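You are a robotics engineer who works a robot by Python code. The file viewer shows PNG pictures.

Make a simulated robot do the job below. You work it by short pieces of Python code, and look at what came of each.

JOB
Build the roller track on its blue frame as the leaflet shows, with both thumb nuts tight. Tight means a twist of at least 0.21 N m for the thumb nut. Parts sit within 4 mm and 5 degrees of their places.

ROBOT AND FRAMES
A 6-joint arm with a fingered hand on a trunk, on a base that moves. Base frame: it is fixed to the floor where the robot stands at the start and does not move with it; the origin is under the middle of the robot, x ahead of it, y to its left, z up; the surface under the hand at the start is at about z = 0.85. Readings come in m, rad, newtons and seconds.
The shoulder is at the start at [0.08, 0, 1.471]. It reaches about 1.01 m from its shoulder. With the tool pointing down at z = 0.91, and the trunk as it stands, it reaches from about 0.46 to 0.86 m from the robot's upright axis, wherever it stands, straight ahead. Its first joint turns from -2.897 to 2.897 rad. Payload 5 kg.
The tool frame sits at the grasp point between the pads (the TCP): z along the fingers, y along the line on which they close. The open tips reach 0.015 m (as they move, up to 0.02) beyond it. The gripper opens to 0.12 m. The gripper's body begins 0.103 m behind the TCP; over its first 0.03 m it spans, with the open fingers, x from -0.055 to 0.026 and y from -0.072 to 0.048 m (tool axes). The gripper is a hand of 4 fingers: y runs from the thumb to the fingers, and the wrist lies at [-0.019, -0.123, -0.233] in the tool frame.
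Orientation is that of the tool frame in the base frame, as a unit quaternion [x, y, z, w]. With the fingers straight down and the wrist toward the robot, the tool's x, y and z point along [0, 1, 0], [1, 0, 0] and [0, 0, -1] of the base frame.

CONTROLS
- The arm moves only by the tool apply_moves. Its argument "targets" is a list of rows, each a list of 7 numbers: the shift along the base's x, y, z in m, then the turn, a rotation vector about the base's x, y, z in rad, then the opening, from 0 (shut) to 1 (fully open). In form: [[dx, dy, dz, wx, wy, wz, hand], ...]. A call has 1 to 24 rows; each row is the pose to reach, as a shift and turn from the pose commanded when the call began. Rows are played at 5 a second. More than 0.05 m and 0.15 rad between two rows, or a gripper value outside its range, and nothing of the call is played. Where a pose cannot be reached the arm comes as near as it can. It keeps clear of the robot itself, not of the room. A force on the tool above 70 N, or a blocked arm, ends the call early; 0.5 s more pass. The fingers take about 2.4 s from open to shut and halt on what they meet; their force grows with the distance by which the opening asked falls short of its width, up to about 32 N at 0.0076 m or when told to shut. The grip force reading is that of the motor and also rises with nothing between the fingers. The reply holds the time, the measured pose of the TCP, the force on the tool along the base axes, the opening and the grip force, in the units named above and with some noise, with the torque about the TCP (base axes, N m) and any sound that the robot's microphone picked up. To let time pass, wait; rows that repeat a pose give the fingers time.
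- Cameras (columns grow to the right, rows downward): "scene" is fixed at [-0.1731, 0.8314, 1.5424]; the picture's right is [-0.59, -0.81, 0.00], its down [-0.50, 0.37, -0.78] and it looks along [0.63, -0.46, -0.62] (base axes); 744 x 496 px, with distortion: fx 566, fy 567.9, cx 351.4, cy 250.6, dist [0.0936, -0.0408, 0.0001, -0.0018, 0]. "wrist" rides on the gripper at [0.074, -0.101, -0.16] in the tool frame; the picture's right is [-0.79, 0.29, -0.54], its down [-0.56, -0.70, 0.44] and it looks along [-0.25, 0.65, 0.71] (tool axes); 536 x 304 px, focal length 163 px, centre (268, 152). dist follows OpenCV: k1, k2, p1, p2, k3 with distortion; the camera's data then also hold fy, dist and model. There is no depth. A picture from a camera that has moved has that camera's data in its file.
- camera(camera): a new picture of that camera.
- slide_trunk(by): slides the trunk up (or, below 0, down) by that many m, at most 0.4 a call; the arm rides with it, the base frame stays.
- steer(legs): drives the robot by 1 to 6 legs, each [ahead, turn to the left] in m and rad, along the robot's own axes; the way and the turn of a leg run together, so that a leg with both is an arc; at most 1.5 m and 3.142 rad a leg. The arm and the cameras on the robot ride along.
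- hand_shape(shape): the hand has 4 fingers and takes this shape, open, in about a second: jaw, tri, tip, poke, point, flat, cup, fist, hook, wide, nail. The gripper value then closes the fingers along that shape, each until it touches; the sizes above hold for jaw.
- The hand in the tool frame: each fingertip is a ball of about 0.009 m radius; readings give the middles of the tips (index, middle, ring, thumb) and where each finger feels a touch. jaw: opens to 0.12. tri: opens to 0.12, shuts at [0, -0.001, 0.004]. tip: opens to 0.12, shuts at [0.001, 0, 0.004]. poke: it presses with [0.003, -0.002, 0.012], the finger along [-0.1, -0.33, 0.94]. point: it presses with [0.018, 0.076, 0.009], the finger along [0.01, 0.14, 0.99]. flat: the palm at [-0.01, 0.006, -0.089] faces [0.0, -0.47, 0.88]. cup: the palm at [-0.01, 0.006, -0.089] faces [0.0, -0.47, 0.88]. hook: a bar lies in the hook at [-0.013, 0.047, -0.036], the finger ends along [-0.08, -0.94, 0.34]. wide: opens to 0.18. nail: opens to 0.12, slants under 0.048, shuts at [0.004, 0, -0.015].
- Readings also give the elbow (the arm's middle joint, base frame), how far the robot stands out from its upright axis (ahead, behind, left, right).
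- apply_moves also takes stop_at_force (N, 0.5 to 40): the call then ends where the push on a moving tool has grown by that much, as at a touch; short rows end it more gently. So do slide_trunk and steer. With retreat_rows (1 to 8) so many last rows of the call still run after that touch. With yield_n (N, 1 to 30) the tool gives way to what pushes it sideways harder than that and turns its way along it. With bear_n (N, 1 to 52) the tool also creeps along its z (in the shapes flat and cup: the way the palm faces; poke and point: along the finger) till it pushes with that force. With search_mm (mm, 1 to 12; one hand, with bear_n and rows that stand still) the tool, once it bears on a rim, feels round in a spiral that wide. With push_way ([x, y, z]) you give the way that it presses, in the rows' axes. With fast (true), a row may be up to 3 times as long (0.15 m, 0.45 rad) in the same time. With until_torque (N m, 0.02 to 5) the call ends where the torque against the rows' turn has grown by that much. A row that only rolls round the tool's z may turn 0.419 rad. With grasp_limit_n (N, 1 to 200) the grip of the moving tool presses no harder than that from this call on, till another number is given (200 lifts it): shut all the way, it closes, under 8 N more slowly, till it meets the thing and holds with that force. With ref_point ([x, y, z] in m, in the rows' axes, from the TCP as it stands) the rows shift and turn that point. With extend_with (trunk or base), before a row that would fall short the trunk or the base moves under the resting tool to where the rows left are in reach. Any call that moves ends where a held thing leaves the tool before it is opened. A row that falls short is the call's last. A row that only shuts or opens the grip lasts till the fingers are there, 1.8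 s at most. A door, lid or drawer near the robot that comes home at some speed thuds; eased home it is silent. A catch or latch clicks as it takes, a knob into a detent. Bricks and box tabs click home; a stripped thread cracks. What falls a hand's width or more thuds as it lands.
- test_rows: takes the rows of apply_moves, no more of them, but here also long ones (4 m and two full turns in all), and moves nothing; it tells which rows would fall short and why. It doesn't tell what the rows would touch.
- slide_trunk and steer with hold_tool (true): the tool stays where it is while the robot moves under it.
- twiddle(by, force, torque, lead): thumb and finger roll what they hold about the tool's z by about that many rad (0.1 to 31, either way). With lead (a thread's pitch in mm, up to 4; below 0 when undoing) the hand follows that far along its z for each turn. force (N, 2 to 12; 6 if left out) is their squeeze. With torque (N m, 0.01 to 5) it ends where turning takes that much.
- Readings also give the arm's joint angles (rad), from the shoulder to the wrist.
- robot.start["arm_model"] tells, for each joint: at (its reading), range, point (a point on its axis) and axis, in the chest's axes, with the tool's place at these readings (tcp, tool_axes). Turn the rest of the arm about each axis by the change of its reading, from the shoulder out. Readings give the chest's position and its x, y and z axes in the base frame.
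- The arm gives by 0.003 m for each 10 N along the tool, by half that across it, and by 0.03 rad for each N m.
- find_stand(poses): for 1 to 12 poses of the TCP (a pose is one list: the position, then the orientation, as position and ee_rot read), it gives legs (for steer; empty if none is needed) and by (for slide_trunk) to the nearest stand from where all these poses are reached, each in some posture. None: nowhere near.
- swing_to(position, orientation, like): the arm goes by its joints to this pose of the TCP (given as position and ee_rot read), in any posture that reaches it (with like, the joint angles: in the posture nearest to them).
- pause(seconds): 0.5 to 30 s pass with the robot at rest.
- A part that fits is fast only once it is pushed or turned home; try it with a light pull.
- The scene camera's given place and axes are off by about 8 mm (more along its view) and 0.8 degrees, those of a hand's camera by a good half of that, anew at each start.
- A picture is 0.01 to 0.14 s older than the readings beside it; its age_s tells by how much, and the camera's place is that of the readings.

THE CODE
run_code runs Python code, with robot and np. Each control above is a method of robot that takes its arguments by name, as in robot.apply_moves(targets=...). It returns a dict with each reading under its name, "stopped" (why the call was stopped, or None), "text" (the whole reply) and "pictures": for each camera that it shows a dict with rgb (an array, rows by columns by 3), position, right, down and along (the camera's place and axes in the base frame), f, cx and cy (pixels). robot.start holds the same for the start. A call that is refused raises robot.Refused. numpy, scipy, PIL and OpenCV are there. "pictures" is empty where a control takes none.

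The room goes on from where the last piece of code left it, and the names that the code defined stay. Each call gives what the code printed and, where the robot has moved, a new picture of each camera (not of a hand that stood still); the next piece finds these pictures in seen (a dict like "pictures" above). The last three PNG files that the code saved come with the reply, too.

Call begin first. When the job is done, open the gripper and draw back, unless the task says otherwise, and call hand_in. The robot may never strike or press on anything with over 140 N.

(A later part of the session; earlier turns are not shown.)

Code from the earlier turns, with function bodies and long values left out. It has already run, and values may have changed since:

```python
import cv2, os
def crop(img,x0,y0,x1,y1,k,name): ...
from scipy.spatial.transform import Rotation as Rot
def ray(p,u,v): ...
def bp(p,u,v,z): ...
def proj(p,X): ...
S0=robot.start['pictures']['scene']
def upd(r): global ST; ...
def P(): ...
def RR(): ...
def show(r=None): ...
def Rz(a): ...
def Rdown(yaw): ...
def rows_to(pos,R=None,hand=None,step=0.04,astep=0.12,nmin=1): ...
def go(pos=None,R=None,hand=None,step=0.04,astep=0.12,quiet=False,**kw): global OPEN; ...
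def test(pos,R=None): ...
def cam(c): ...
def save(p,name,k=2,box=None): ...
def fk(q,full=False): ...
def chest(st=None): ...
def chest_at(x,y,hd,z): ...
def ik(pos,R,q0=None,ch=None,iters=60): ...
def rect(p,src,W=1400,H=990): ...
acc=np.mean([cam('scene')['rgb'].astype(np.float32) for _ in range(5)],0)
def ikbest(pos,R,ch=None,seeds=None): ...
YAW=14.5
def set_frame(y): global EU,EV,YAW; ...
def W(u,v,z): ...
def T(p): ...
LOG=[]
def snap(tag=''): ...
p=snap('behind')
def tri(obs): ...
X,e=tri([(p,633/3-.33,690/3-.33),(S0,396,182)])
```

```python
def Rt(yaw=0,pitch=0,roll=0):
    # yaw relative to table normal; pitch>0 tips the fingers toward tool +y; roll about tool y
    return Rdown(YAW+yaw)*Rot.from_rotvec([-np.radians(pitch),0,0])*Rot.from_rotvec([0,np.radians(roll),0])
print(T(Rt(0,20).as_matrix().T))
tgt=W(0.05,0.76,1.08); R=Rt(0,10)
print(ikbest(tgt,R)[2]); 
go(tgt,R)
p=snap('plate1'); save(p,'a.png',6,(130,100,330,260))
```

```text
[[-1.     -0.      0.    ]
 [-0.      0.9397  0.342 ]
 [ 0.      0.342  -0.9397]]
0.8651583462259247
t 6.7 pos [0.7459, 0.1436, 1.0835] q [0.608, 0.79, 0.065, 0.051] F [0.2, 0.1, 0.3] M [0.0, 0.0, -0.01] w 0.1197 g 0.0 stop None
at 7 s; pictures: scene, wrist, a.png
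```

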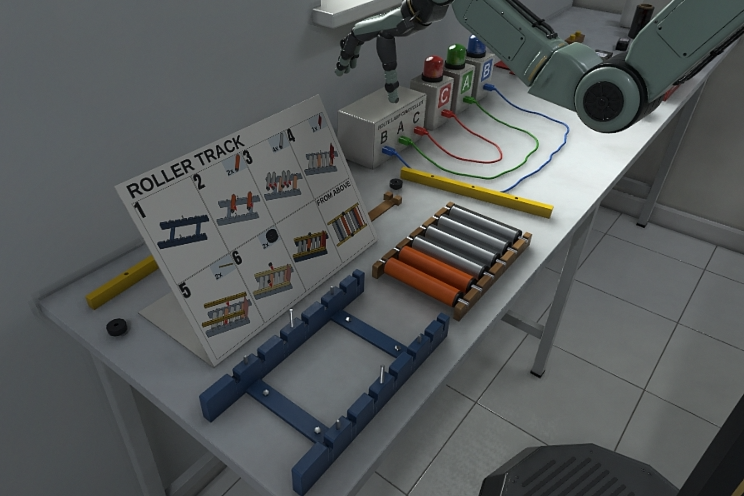

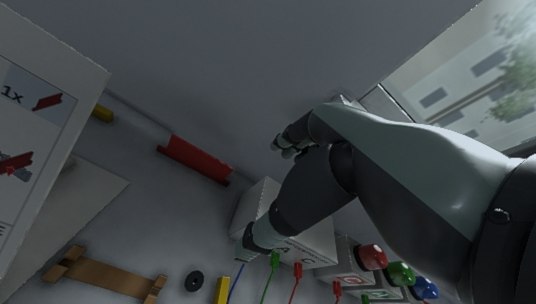

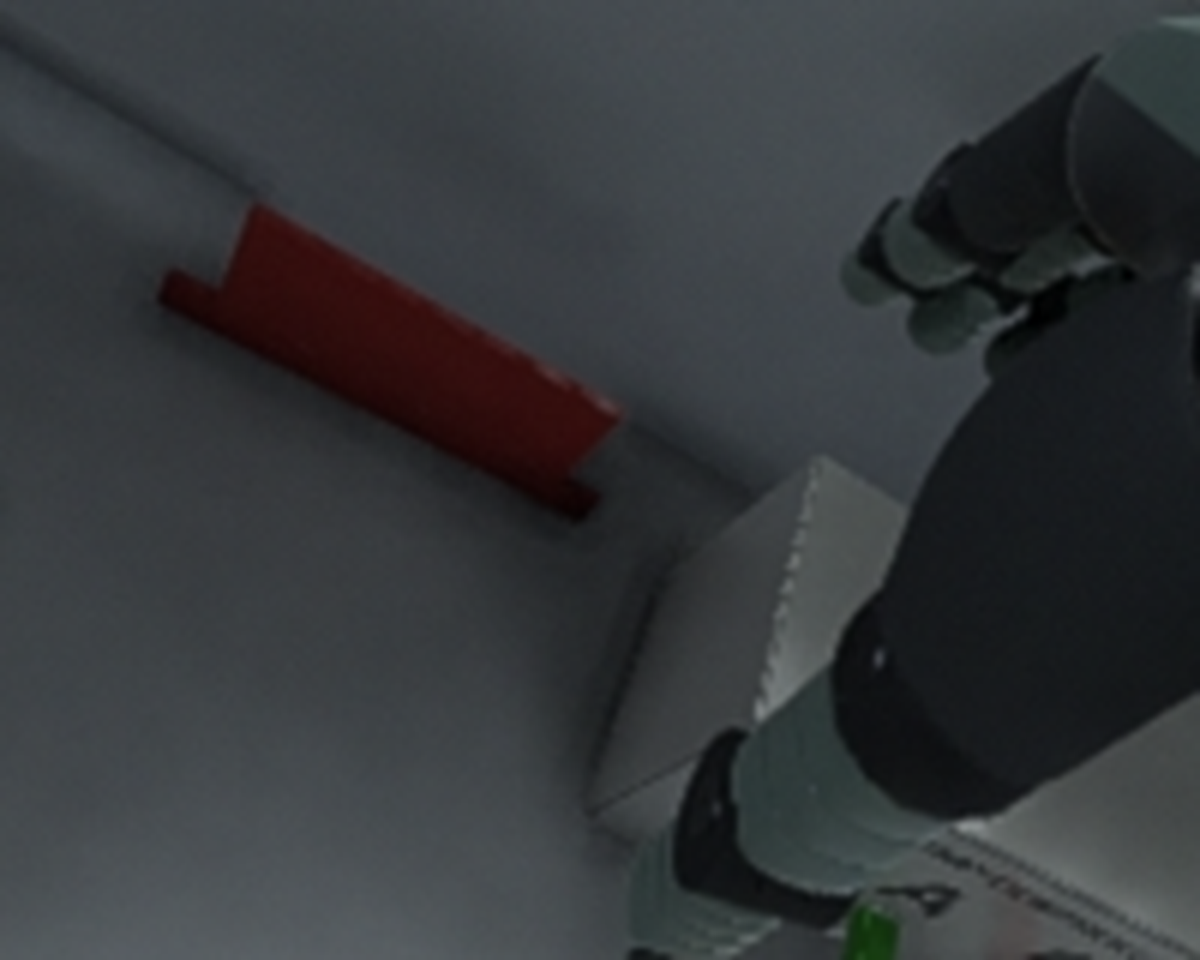

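```python
pa=LOG[0]; pb=LOG[1]
def c6(x,y): return (130+(x+.5)/6-.5,100+(y+.5)/6-.5)
def c3(x,y): return ((x+.5)/3-.5,(y+.5)/3-.5)
for n,a,b in [('topL',(633,418),(256,203)),('topR',(738,497),(624,417)),('botL',(600,437),(158,300)),('botR',(724,530),(583,522))]:
    X,e=tri([(pa,*c3(*a)),(pb,*c6(*b))]); print(n,T(X),e)
X,e=tri([(S0,313,10),(pb,337,90)]); print('sill',T(X),e)
go(W(0.03,0.66,1.10),Rt(35,0)); p=snap('c2'); save(p,'a.png',3)
go(W(0.03,0.60,1.10),Rt(-25,0)); p=snap('c3'); save(p,'b.png',3)
```

```text
topL [-0.1142  0.8614  0.9428] [array([-0., -0.]), array([0.1, 0. ])]
topR [0.0263 0.8828 0.9294] [array([0.2, 0.8]), array([-0.5, -1.2])]
botL [-0.146   0.8876  0.8262] [array([-0.2,  0. ]), array([ 0.3, -0.1])]
botR [0.0445 0.8799 0.8616] [array([-0.1,  0.8]), array([-0.1, -1.2])]
sill [0.065  0.8961 1.1903] [array([-0. ,  0.3]), array([ 0.4, -0.2])]
t 8.8 pos [0.6484, 0.1348, 1.0982] q [0.345, 0.938, 0.004, 0.001] F [-1.2, -1.0, -0.7] M [-0.02, 0.02, 0.0] w 0.1197 g 0.0 stop None
t 11.0 pos [0.5868, 0.1241, 1.0991] q [0.771, 0.636, 0.001, 0.0] F [0.6, 0.0, -0.7] M [-0.01, -0.01, -0.02] w 0.1197 g 0.0 stop None
at 11 s; pictures: scene, wrist, a.png, b.png
```

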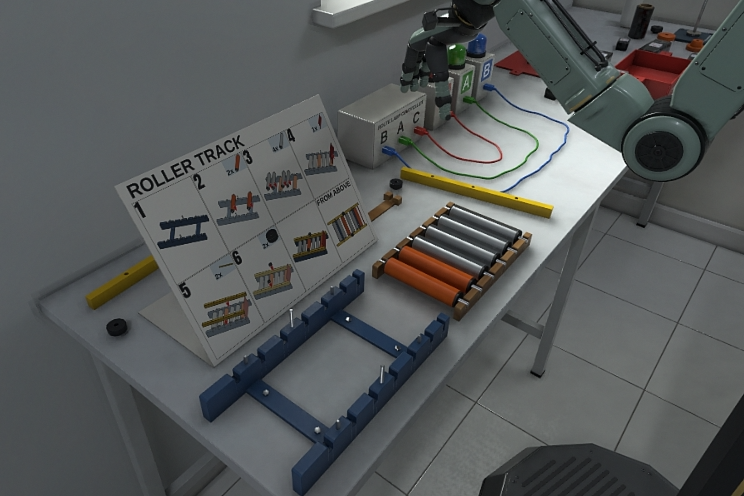

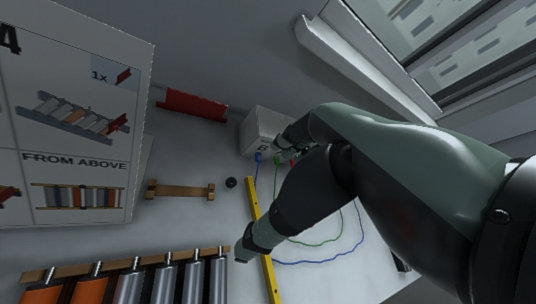

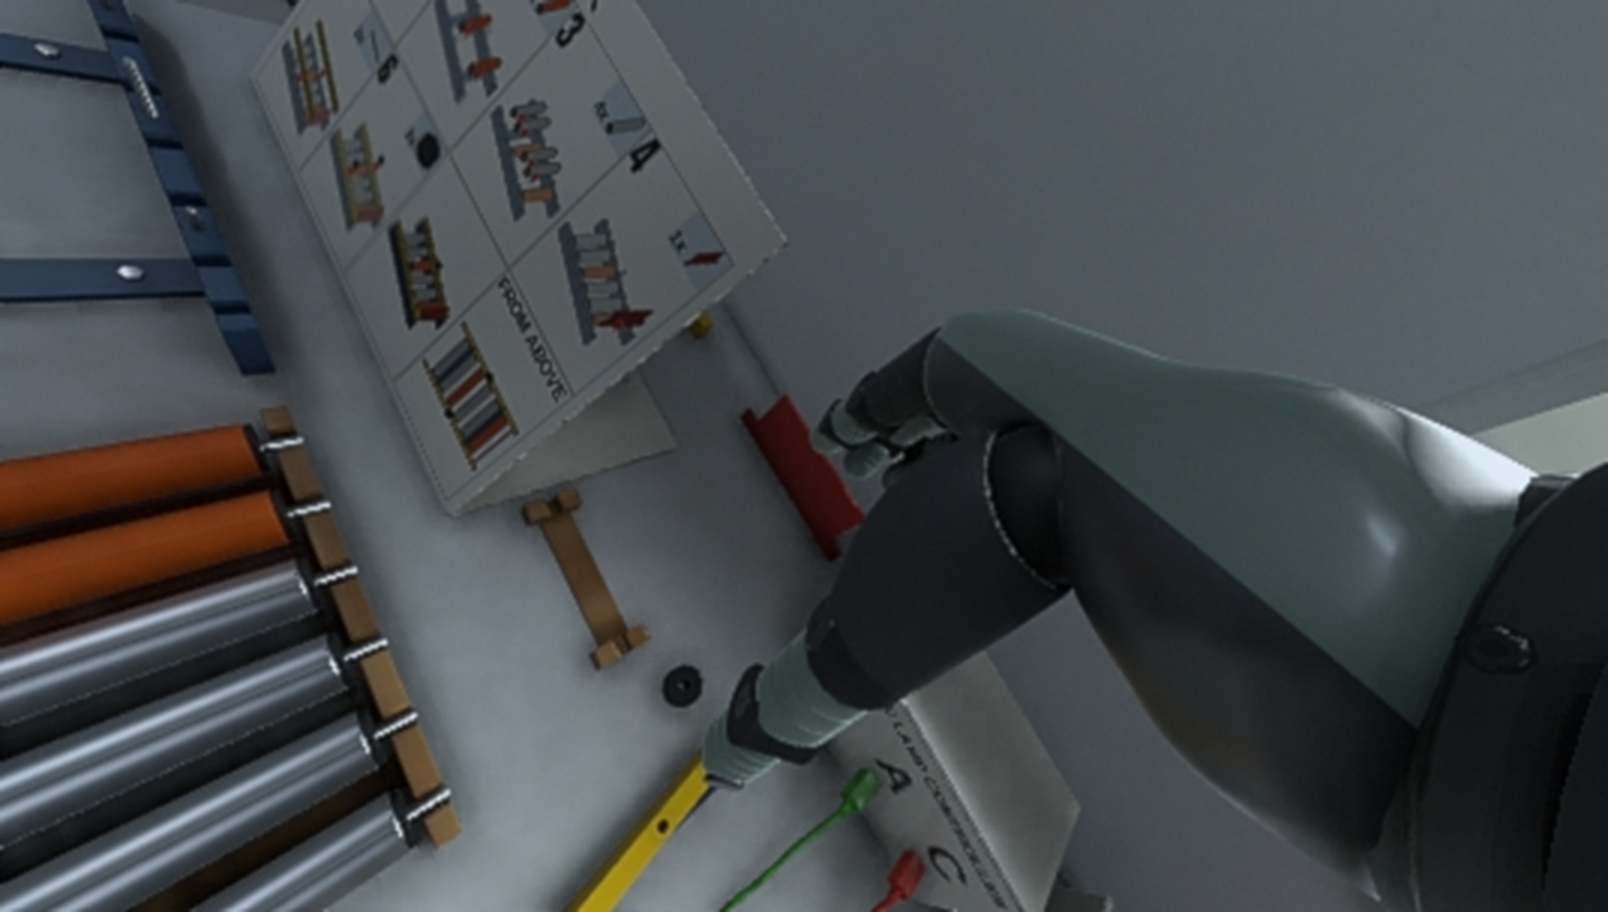

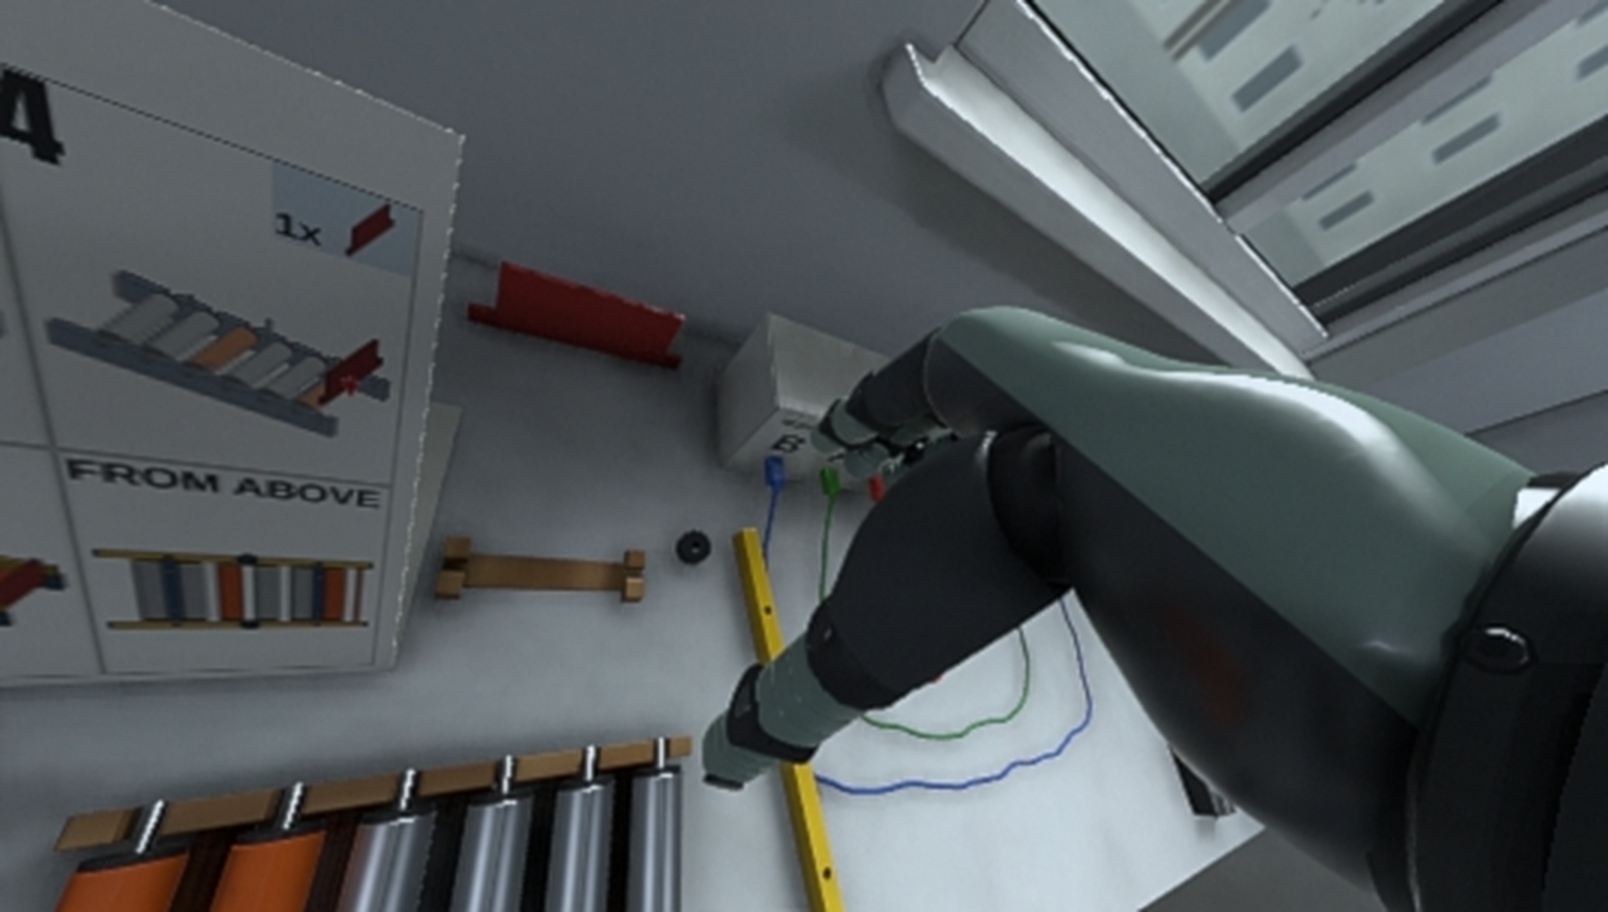

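```python
def chk(pos,R):
    b=ikbest(pos,R); 
    return None if b is None else (round(b[2],2),T(b[3][3]),T(b[3][5]))
poses=[(W(-0.02,0.45,1.03),Rt(30,0)),(W(-0.12,0.43,1.00),Rt(60,0)),(W(-0.28,0.42,1.02),Rt(70,0)),(W(-0.42,0.40,1.02),Rt(85,0)),(W(-0.40,0.42,1.02),Rt(30,-10))]
for a,b in poses: print(chk(a,b))
go(*poses[0]); p=snap('r1'); save(p,'a.png',3)
go(*poses[1]); p=snap('r2'); save(p,'b.png',3)
go(*poses[2]); p=snap('f1'); save(p,'c.png',3)
```

```text
(np.float64(0.34), array([0.0133, 0.034 , 1.1488]), array([0.0583, 0.3533, 1.263 ]))
(np.float64(0.47), array([0.0212, 0.0552, 1.147 ]), array([-0.0038,  0.3854,  1.233 ]))
(np.float64(0.52), array([0.0005, 0.1117, 1.1482]), array([-0.1578,  0.3962,  1.253 ]))
(np.float64(0.57), array([-0.0676,  0.1691,  1.1664]), array([-0.2959,  0.4087,  1.253 ]))
(np.float64(0.46), array([-0.0853,  0.1593,  1.1686]), array([-0.3429,  0.3599,  1.2708]))
t 13.2 pos [0.4296, 0.1311, 1.0306] q [0.382, 0.924, -0.003, 0.004] F [0.0, -1.5, 0.3] M [0.0, 0.02, 0.04] w 0.1197 g 0.1 stop None
t 15.0 pos [0.385, 0.2242, 1.0001] q [0.137, 0.991, 0.001, -0.004] F [0.1, -0.1, -0.7] M [0.0, -0.01, 0.03] w 0.1197 g 0.0 stop None
t 16.6 pos [0.3384, 0.3743, 1.0194] q [0.048, 0.999, -0.002, 0.001] F [0.7, 1.0, 0.0] M [0.01, 0.01, -0.01] w 0.1197 g 0.1 stop None
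at 17 s; pictures: scene, wrist, a.png, b.png, c.png
```

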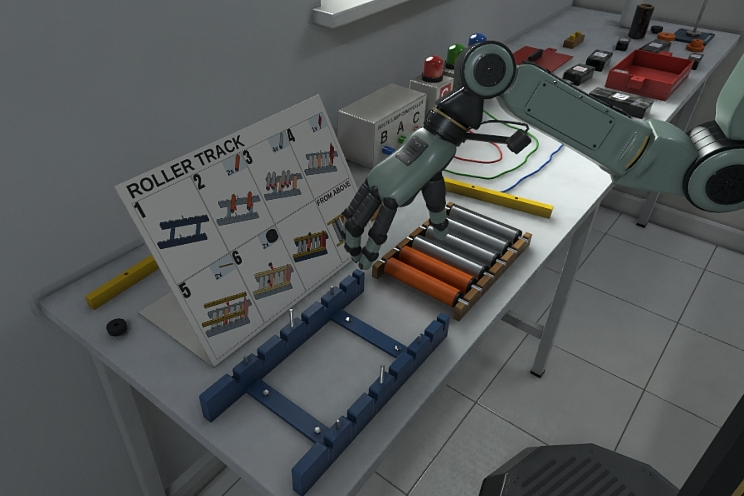

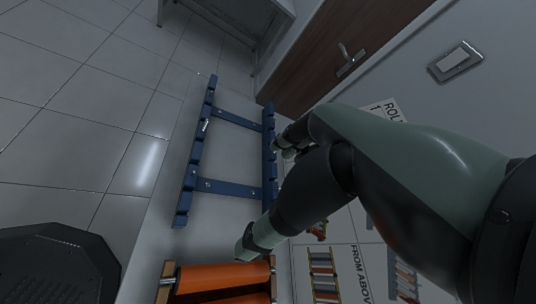

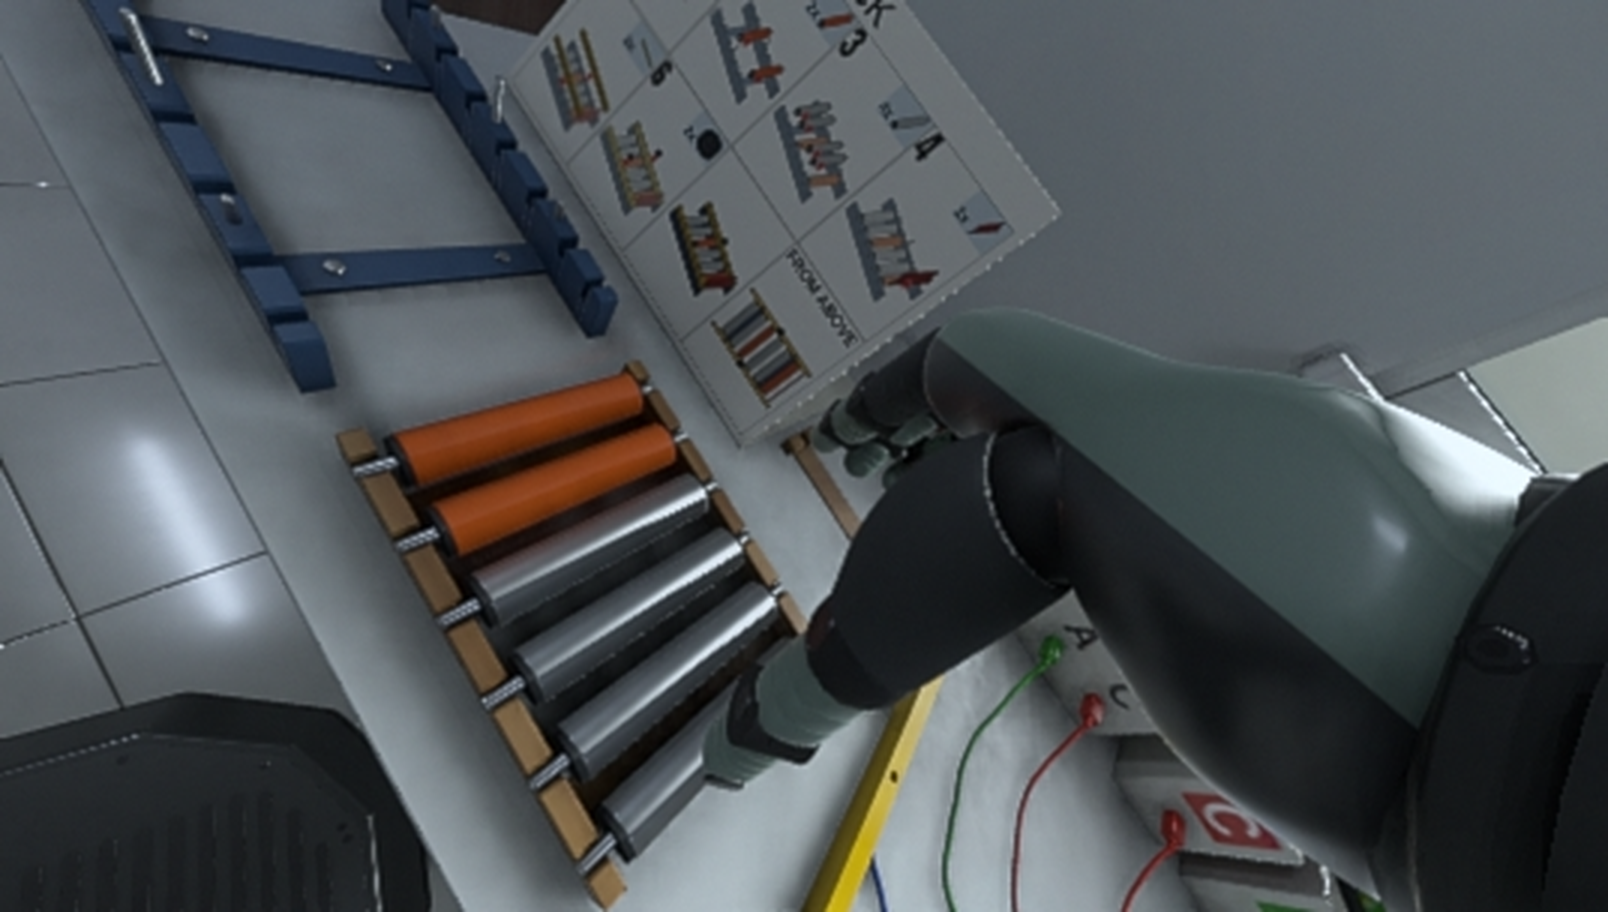

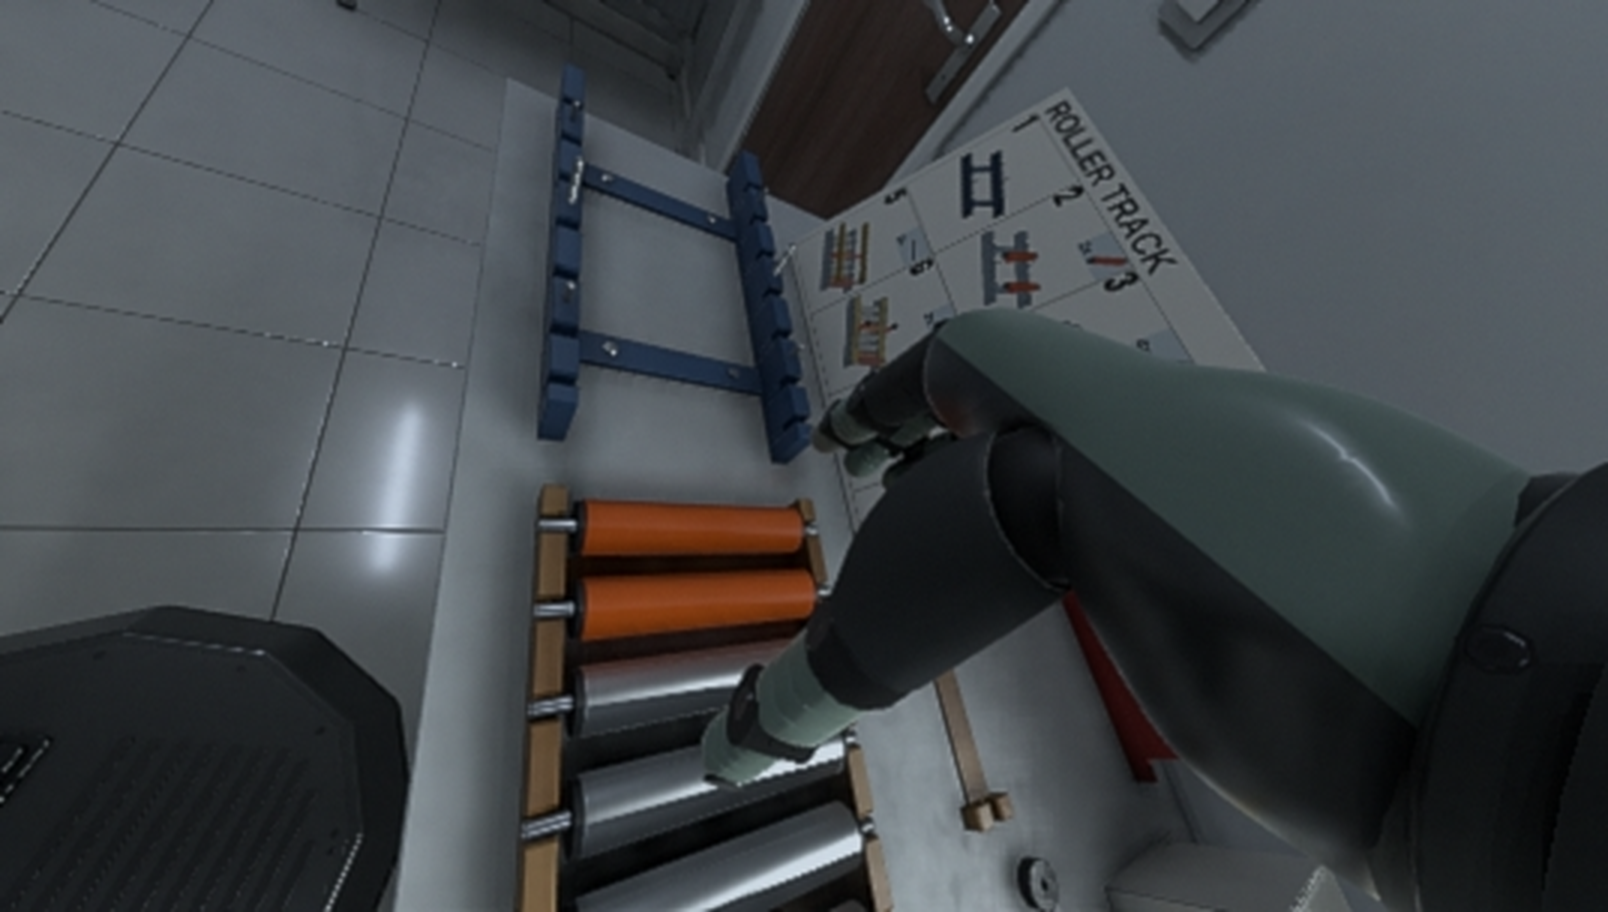

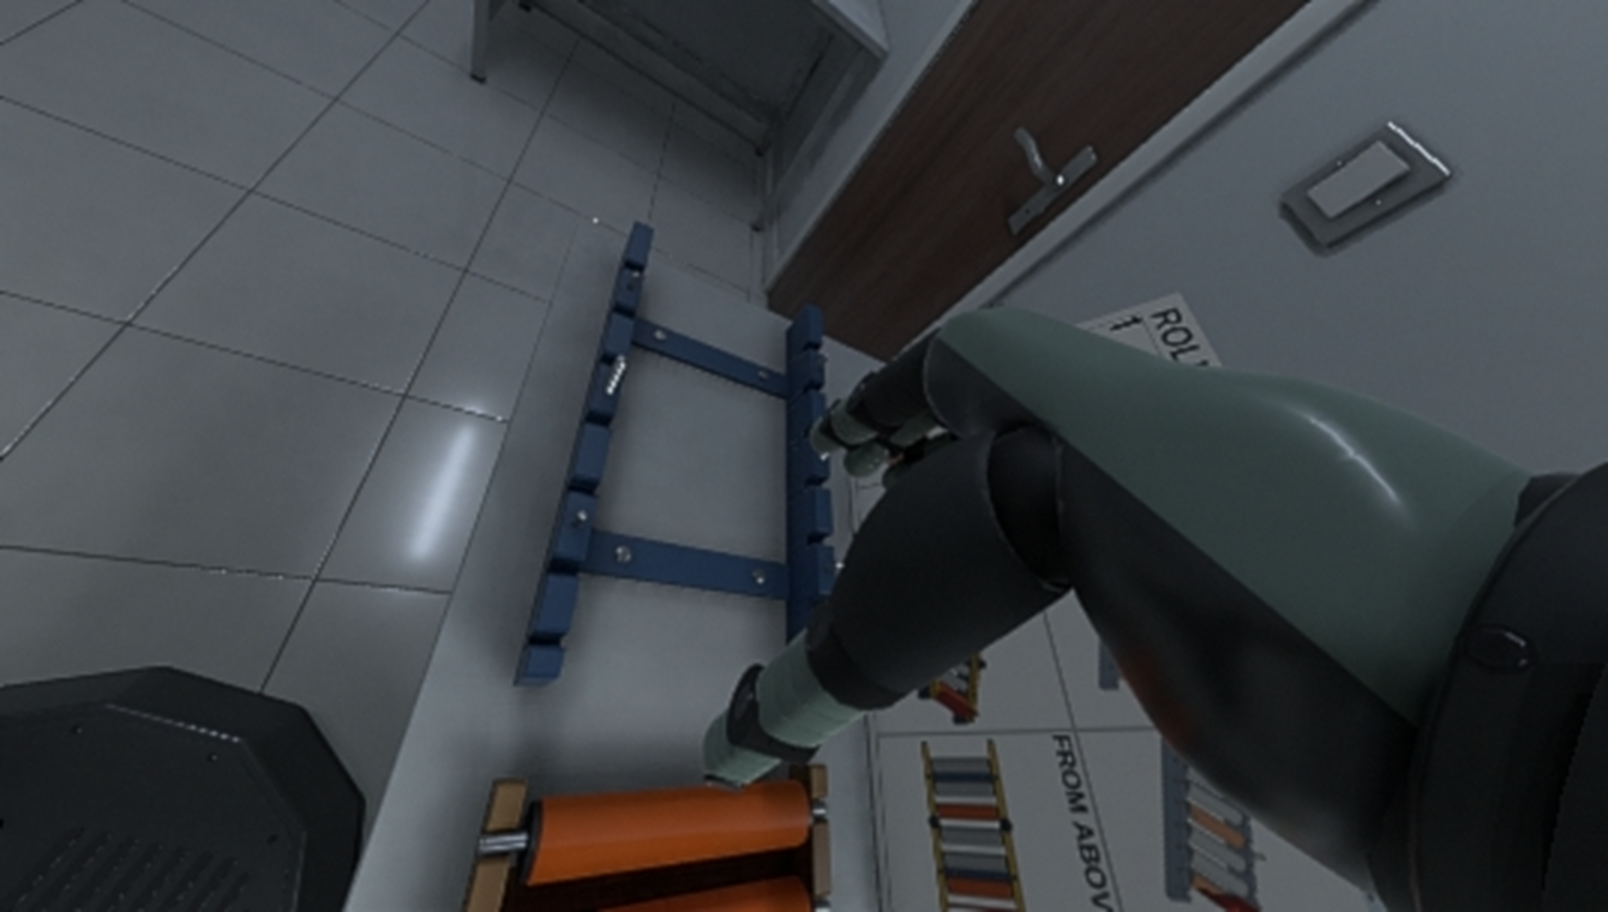

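```python
go(W(-0.46,0.42,1.00),Rt(50,-5)); p=snap('f2'); save(p,'a.png',3)
go(W(-0.40,0.45,1.00),Rt(5,-15)); p=snap('f3'); save(p,'b.png',3)
go(W(-0.22,0.45,1.00),Rt(15,-10)); p=snap('f4'); save(p,'c.png',3)
```

```text
t 18.8 pos [0.2926, 0.5538, 0.9994] q [0.222, 0.974, -0.041, -0.008] F [-0.5, -0.4, 1.0] M [-0.02, 0.02, 0.03] w 0.1197 g 0.1 stop None
t 21.2 pos [0.3344, 0.4969, 0.9993] q [0.571, 0.811, -0.107, -0.074] F [-0.2, -0.2, 0.3] M [0.03, 0.01, 0.0] w 0.1197 g 0.0 stop None
t 22.7 pos [0.3812, 0.3265, 1.002] q [0.502, 0.86, -0.074, -0.048] F [-0.2, 0.4, 0.7] M [0.02, -0.02, -0.02] w 0.1199 g 0.1 stop None
at 23 s; pictures: scene, wrist, a.png, b.png, c.png
```

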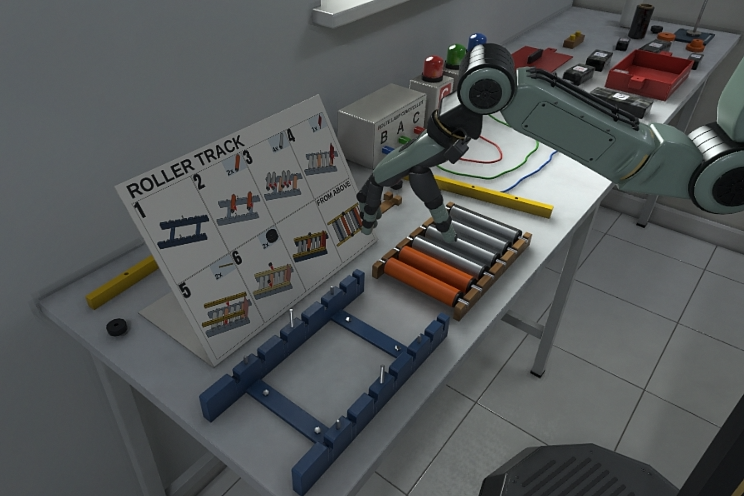

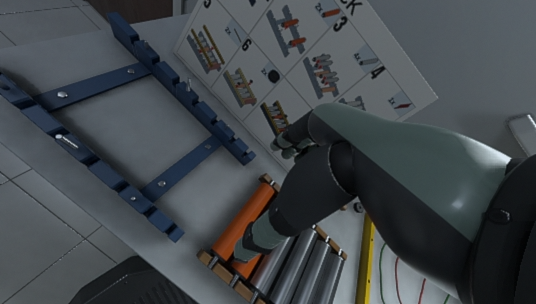

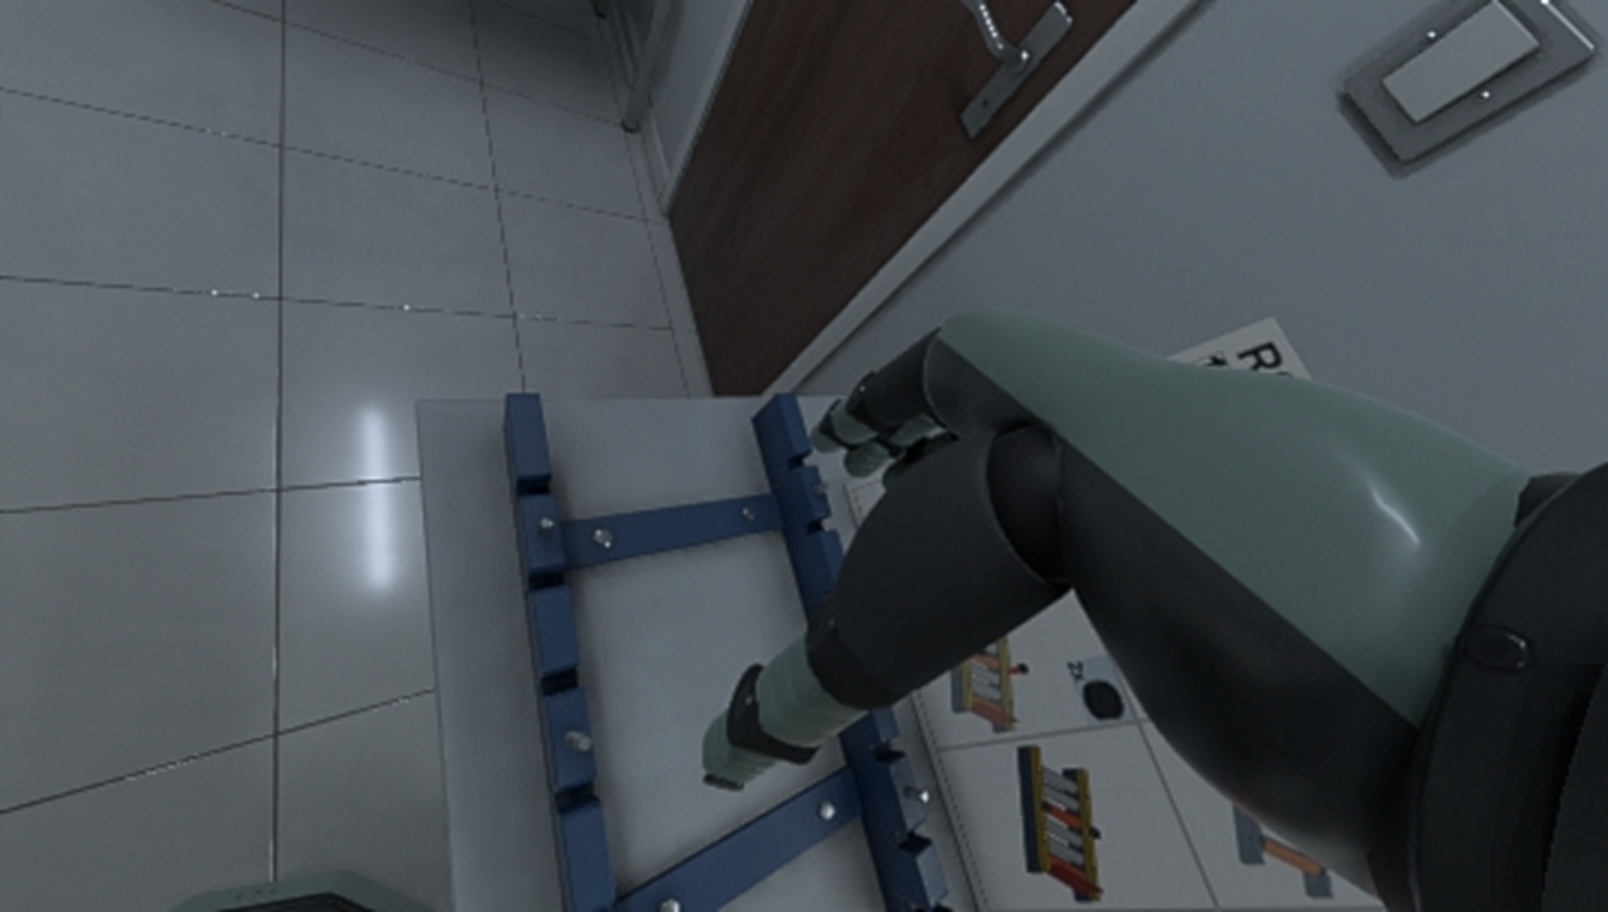

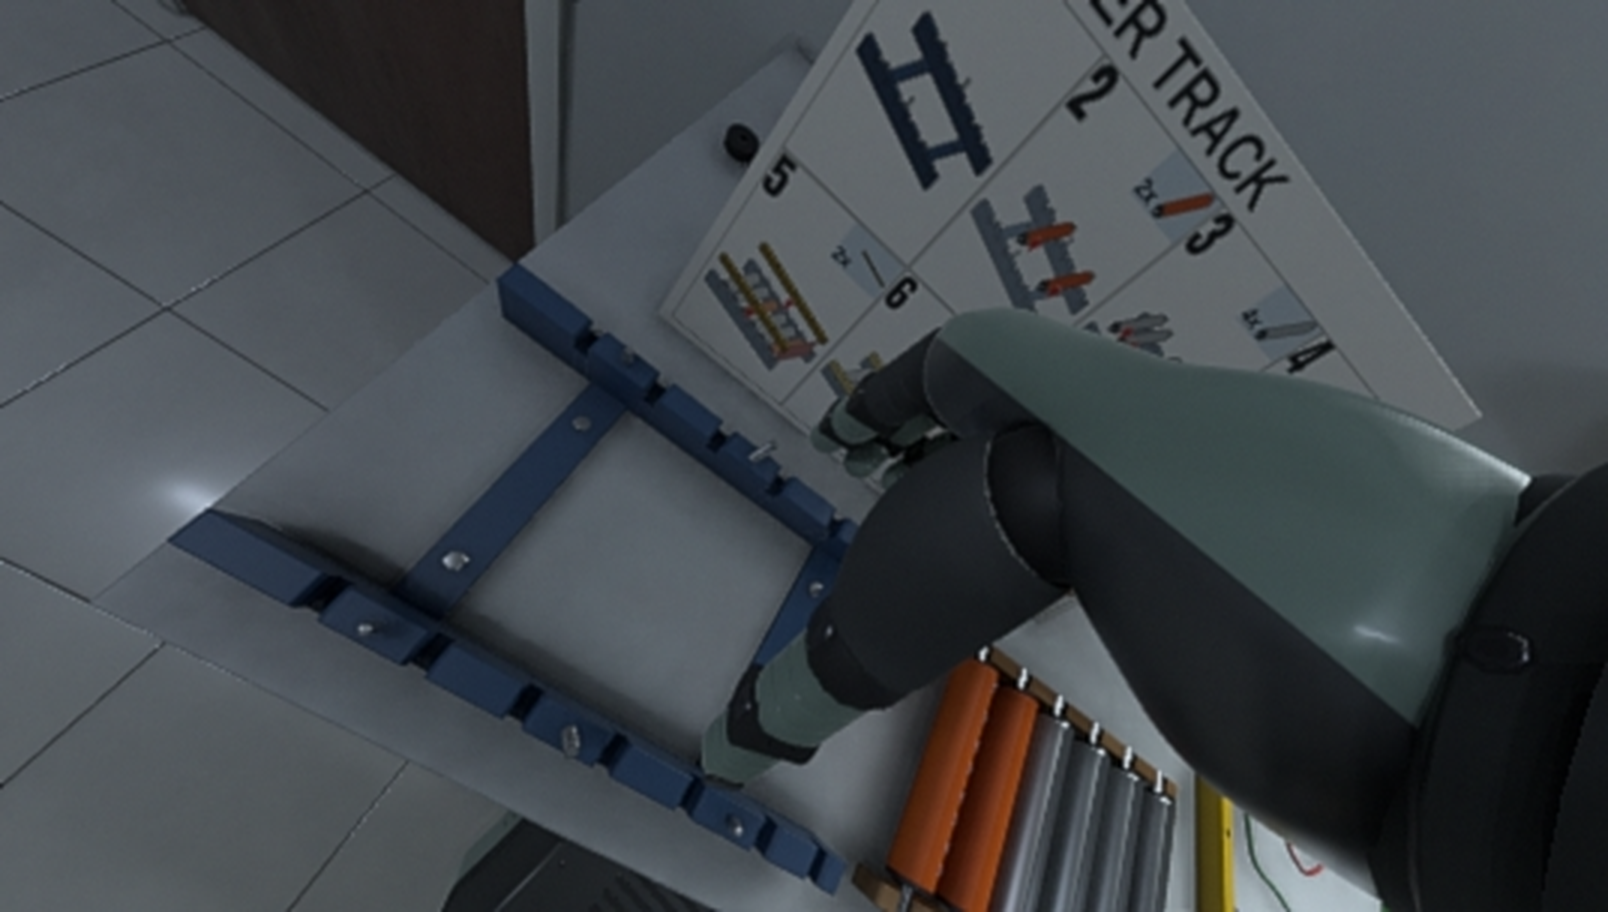

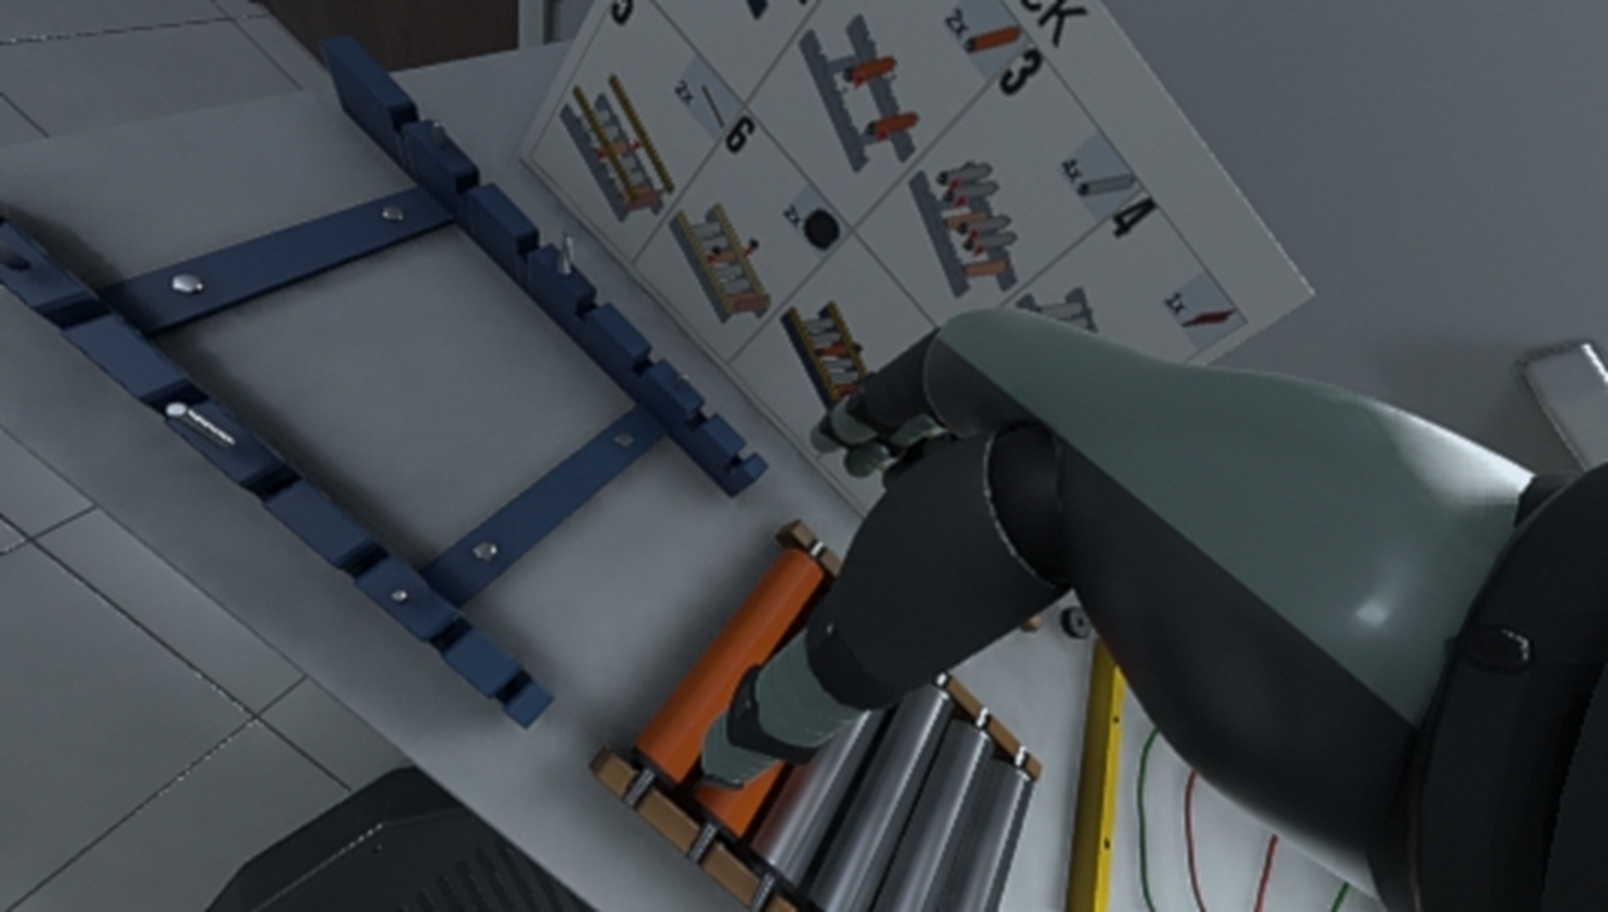

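```python
from scipy.optimize import least_squares
V={p['tag']:p for p in LOG}
SS=dict(S0); SS['rgb']=np.clip(acc,0,255).astype(np.uint8); SS['tag']='S'; V['S']=SS
CAL={'w':np.zeros(6),'s':np.zeros(6),'f':1.0}
def cal(p,C=None):
    C=C or CAL
    x=C['s'] if p.get('dist') is not None else C['w']
    M=np.array([p['right'],p['down'],p['along']]).T
    U,_,Vt=np.linalg.svd(M); M=U@Vt
    q=dict(p); q['position']=np.array(p['position'])+M@x[:3]
    M2=M@Rot.from_rotvec(x[3:6]).as_matrix()
    q['right'],q['down'],q['along']=M2.T
    return q
def sc(x,y,x0,y0,k): return (x0+(x+.5)/k-.5,y0+(y+.5)/k-.5)
M3={'LF':dict(c2=(47,49),r1=(385,66),r2=(712,218),f1=(763,374),f2=(748,514),f3=(582,423),f4=(392,213)),
'RF':dict(c2=(130,271),r1=(502,257),r2=(734,373),f1=(759,576),f2=(826,810),f3=(816,588),f4=(623,439)),
'LN':dict(r1=(198,34),r2=(606,178),f1=(660,335),f2=(602,538),f3=(455,560),f4=(186,284)),
'RN':dict(r1=(334,266),r2=(610,348),f1=(623,553),f4=(485,550)),
'TR':dict(behind=(570,370),c2=(788,241),c3=(464,135),r1=(1061,211),f3=(1481,414),f4=(1315,293)),
'TL':dict(r2=(1068,88),f1=(1179,293),f2=(1273,318)),
'nut2':dict(behind=(633,690),c2=(682,685),c3=(695,545),r2=(1044,884)),
'hole1':dict(behind=(654,793),c2=(663,826),c3=(768,610),r1=(894,776),f4=(1116,719)),
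'hole2':dict(c3=(827,873),f4=(1108,844))}
OBS={k:{t:c3(*xy) for t,xy in d.items()} for k,d in M3.items()}
for k,xy in dict(LF=(343,570),LN=(550,719),RF=(671,276),RN=(869,391)).items(): OBS[k]['S']=sc(*xy,180,250,4)
OBS['TR']['S']=sc(876,56,100,80,4); OBS['TL']['S']=sc(57,424,100,80,4)
OBS['nut2']['S']=sc(330,208,330,140,5); OBS['hole1']['S']=sc(513,181,330,140,5); OBS['hole2']['S']=sc(715,234,330,140,5)
def bundle(OBS,verbose=True,sig=0.4):
    keys=list(OBS); tags=sorted({t for k in keys for t in OBS[k]})
    X0=np.array([tri([(cal(V[t]),*uv) for t,uv in OBS[k].items()])[0] for k in keys])
    idx={t:([i for i,k in enumerate(keys) if t in OBS[k]],np.array([OBS[k][t] for k in keys if t in OBS[k]])) for t in tags}
    def res(x):
        C={'w':x[:6],'s':x[6:12]}; X=x[12:].reshape(-1,3); out=[]
        for t in tags: out.append((proj(cal(V[t],C),X[idx[t][0]])-idx[t][1]).ravel()/sig)
        out+= [x[:3]/0.004,x[3:6]/0.008,x[6:9]/0.008,x[9:12]/0.014]
        return np.concatenate(out)
    s=least_squares(res,np.r_[CAL['w'],CAL['s'],X0.ravel()],loss='soft_l1',x_scale=0.001,max_nfev=40)
    CAL['w']=s.x[:6]; CAL['s']=s.x[6:12]; X=s.x[12:].reshape(-1,3)
    cov=np.linalg.inv(s.jac.T@s.jac)
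    print('w',CAL['w'],'s',CAL['s'],'\nsd',np.sqrt(np.diag(cov))[:12])
    for t in tags:
        e=proj(cal(V[t]),X[idx[t][0]])-idx[t][1]; print(t,len(e),'mean',e.mean(0).round(2),'rms',np.sqrt((e**2).mean()).round(2))
    return dict(zip(keys,X))
PTS=bundle(OBS)
for k,X in PTS.items(): print(k,T(X))
```

```text
w [ 0.0041  0.0008  0.002  -0.006  -0.0031 -0.0003] s [-0.0022 -0.0042  0.0108  0.0024 -0.0029 -0.0258] 
sd [0.0018 0.0012 0.0019 0.002  0.0014 0.0011 0.003  0.0039 0.0025 0.0033 0.003  0.0028]
S 9 mean [ 0.   -0.26] rms 0.69
behind 3 mean [0.29 0.61] rms 0.59
c2 5 mean [ 0.08 -0.18] rms 0.33
c3 4 mean [-11.18  -0.12] rms 15.68
f1 5 mean [0.02 0.19] rms 0.25
f2 4 mean [ 0.01 -0.47] rms 0.36
f3 4 mean [0.38 0.11] rms 0.46
f4 7 mean [-0.01  0.92] rms 1.74
r1 6 mean [ 2.64 -5.61] rms 10.94
r2 6 mean [-0.26 -0.05] rms 0.31
LF [-0.5144  0.4773  0.8601]
RF [-0.323   0.4838  0.8609]
LN [-0.5105  0.3772  0.861 ]
RN [-0.3196  0.3839  0.8616]
TR [-0.1163  0.7375  1.1162]
TL [-0.5355  0.7265  1.116 ]
nut2 [0.072  0.6819 0.8698]
hole1 [0.1399 0.6296 0.8733]
hole2 [0.0423 0.4789 0.96  ]
at 23 s; pictures: none, as the robot has not moved
```

```python
del OBS['hole2']; del OBS['hole1']['r1']
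handmask=np.zeros((304,536),np.uint8)
poly=np.array([(810,425),(860,370),(945,312),(1010,300),(1180,355),(1300,368),(1430,410),(1608,455),(1608,912),(1370,912),(1200,785),(1075,605),(880,720),(740,795),(695,775),(700,720),(830,590),(870,490),(820,465)])/3
cv2.fillPoly(handmask,[poly.astype(np.int32)],1); handmask=cv2.dilate(handmask,np.ones((7,7),np.uint8))
PTS=bundle(OBS)
TLp,TRp=PTS['TL'],PTS['TR']
BLp=bp(cal(SS),214,366.5,0.853); BRp=bp(cal(SS),377.5,241.5,0.853)
print(T(BLp),T(BRp))
ex=(TRp-TLp); Lw=np.linalg.norm(ex); ex/=Lw; ey=(BLp+BRp-TLp-TRp)/2; ey-=ex*(ey@ex); Lh=np.linalg.norm(ey); ey/=Lh; print(Lw,Lh)
res_=0.0005
gx,gy=np.meshgrid(np.arange(0,Lw,res_),np.arange(0,Lh,res_))
G=TLp+gx[...,None]*ex+gy[...,None]*ey
def warp(p,G,mask=True):
    pc=cal(p); uv=proj(pc,G.reshape(-1,3)).reshape(*G.shape[:2],2).astype(np.float32)
    im=cv2.remap(p['rgb'].astype(np.float32),uv[...,0],uv[...,1],cv2.INTER_CUBIC)
    m=np.ones(p['rgb'].shape[:2],np.uint8)
    if p.get('dist') is None and mask: m=1-handmask
    mm=cv2.remap(m,uv[...,0],uv[...,1],cv2.INTER_NEAREST)
    mm[((G-pc['position'])@pc['along'])<0.02]=0
    return im,mm
WP={t:warp(V[t],G) for t in V}
def gray(im): return cv2.GaussianBlur(np.log(np.maximum(im.mean(2),1)+5),(0,0),2.5)
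ref=gray(WP['S'][0])
cs=cv2.goodFeaturesToTrack(cv2.GaussianBlur(ref,(0,0),3),45,0.03,45,blockSize=25)[:,0].astype(int)
h=30;sr=14; n=0
GR={t:gray(WP[t][0]) for t in V}
for i,(x,y) in enumerate(cs):
    if x<h+sr or y<h+sr or x>=ref.shape[1]-h-sr or y>=ref.shape[0]-h-sr: continue
    tpl=ref[y-h:y+h+1,x-h:x+h+1]; o={'S':tuple(proj(cal(SS),G[y,x])[0])}
    for t in V:
        if t=='S': continue
        if not WP[t][1][y-h-sr:y+h+sr+1,x-h-sr:x+h+sr+1].all(): continue
        m=cv2.matchTemplate(GR[t][y-h-sr:y+h+sr+1,x-h-sr:x+h+sr+1],tpl,cv2.TM_CCOEFF_NORMED)
        j,k=np.unravel_index(m.argmax(),m.shape)
        if m.max()<0.9 or j in(0,2*sr) or k in (0,2*sr): continue
        dx=k-sr+0.5*(m[j,k-1]-m[j,k+1])/(m[j,k-1]-2*m[j,k]+m[j,k+1]); dy=j-sr+0.5*(m[j-1,k]-m[j+1,k])/(m[j-1,k]-2*m[j,k]+m[j+1,k])
        o[t]=tuple(proj(cal(V[t]),G[y,x]+dx*res_*ex+dy*res_*ey)[0])
    if len(o)>=3: OBS['L%d'%i]=o; n+=1
print(n)
PTS=bundle(OBS,sig=0.25)
for k,X in PTS.items():
    if k in M3: print(k,T(X))
```

```text
w [ 0.006  -0.0002  0.0006 -0.0068 -0.0033 -0.    ] s [-0.0014 -0.0037  0.0116  0.0049 -0.0039 -0.0234] 
sd [0.0018 0.0012 0.0019 0.002  0.0013 0.0011 0.0029 0.0039 0.0025 0.0033 0.0029 0.0029]
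S 8 mean [ 0.01 -0.  ] rms 0.15
behind 3 mean [0.26 0.52] rms 0.57
c2 5 mean [ 0.05 -0.18] rms 0.32
c3 3 mean [-0.17 -0.05] rms 0.17
f1 5 mean [-0.    0.25] rms 0.27
f2 4 mean [ 0.03 -0.33] rms 0.26
f3 4 mean [0.32 0.13] rms 0.4
f4 6 mean [ 0.   -0.02] rms 0.17
r1 5 mean [0.21 0.22] rms 0.4
r2 6 mean [-0.29 -0.06] rms 0.31
[-0.5277  0.5788  0.853 ] [-0.1113  0.5879  0.853 ]
0.41905004497718235 0.30413036568958235
26
w [ 0.007  -0.0019 -0.0011 -0.0084 -0.0027 -0.0007] s [-0.003  -0.0042  0.0104  0.006  -0.0026 -0.0237] 
sd [0.0009 0.0008 0.0011 0.001  0.0007 0.0005 0.0016 0.0022 0.0013 0.0018 0.0015 0.0015]
S 34 mean [ 0.01 -0.  ] rms 0.12
behind 21 mean [-0.03  0.43] rms 0.37
c2 17 mean [ 0.04 -0.31] rms 0.28
c3 10 mean [-0.03 -0.15] rms 0.17
f1 10 mean [-0.05  0.13] rms 0.24
f2 7 mean [-0.07 -0.21] rms 0.2
f3 11 mean [0.13 0.08] rms 0.27
f4 18 mean [-0.08 -0.13] rms 0.22
r1 21 mean [0.35 0.16] rms 0.33
r2 13 mean [-0.14  0.05] rms 0.23
LF [-0.5142  0.4783  0.8642]
RF [-0.3227  0.4846  0.8654]
LN [-0.5106  0.3782  0.865 ]
RN [-0.3198  0.3848  0.8656]
TR [-0.116   0.738   1.1207]
TL [-0.5351  0.7264  1.1203]
nut2 [0.0725 0.6821 0.8749]
hole1 [0.1397 0.6294 0.8794]
at 23 s; pictures: none, as the robot has not moved
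```

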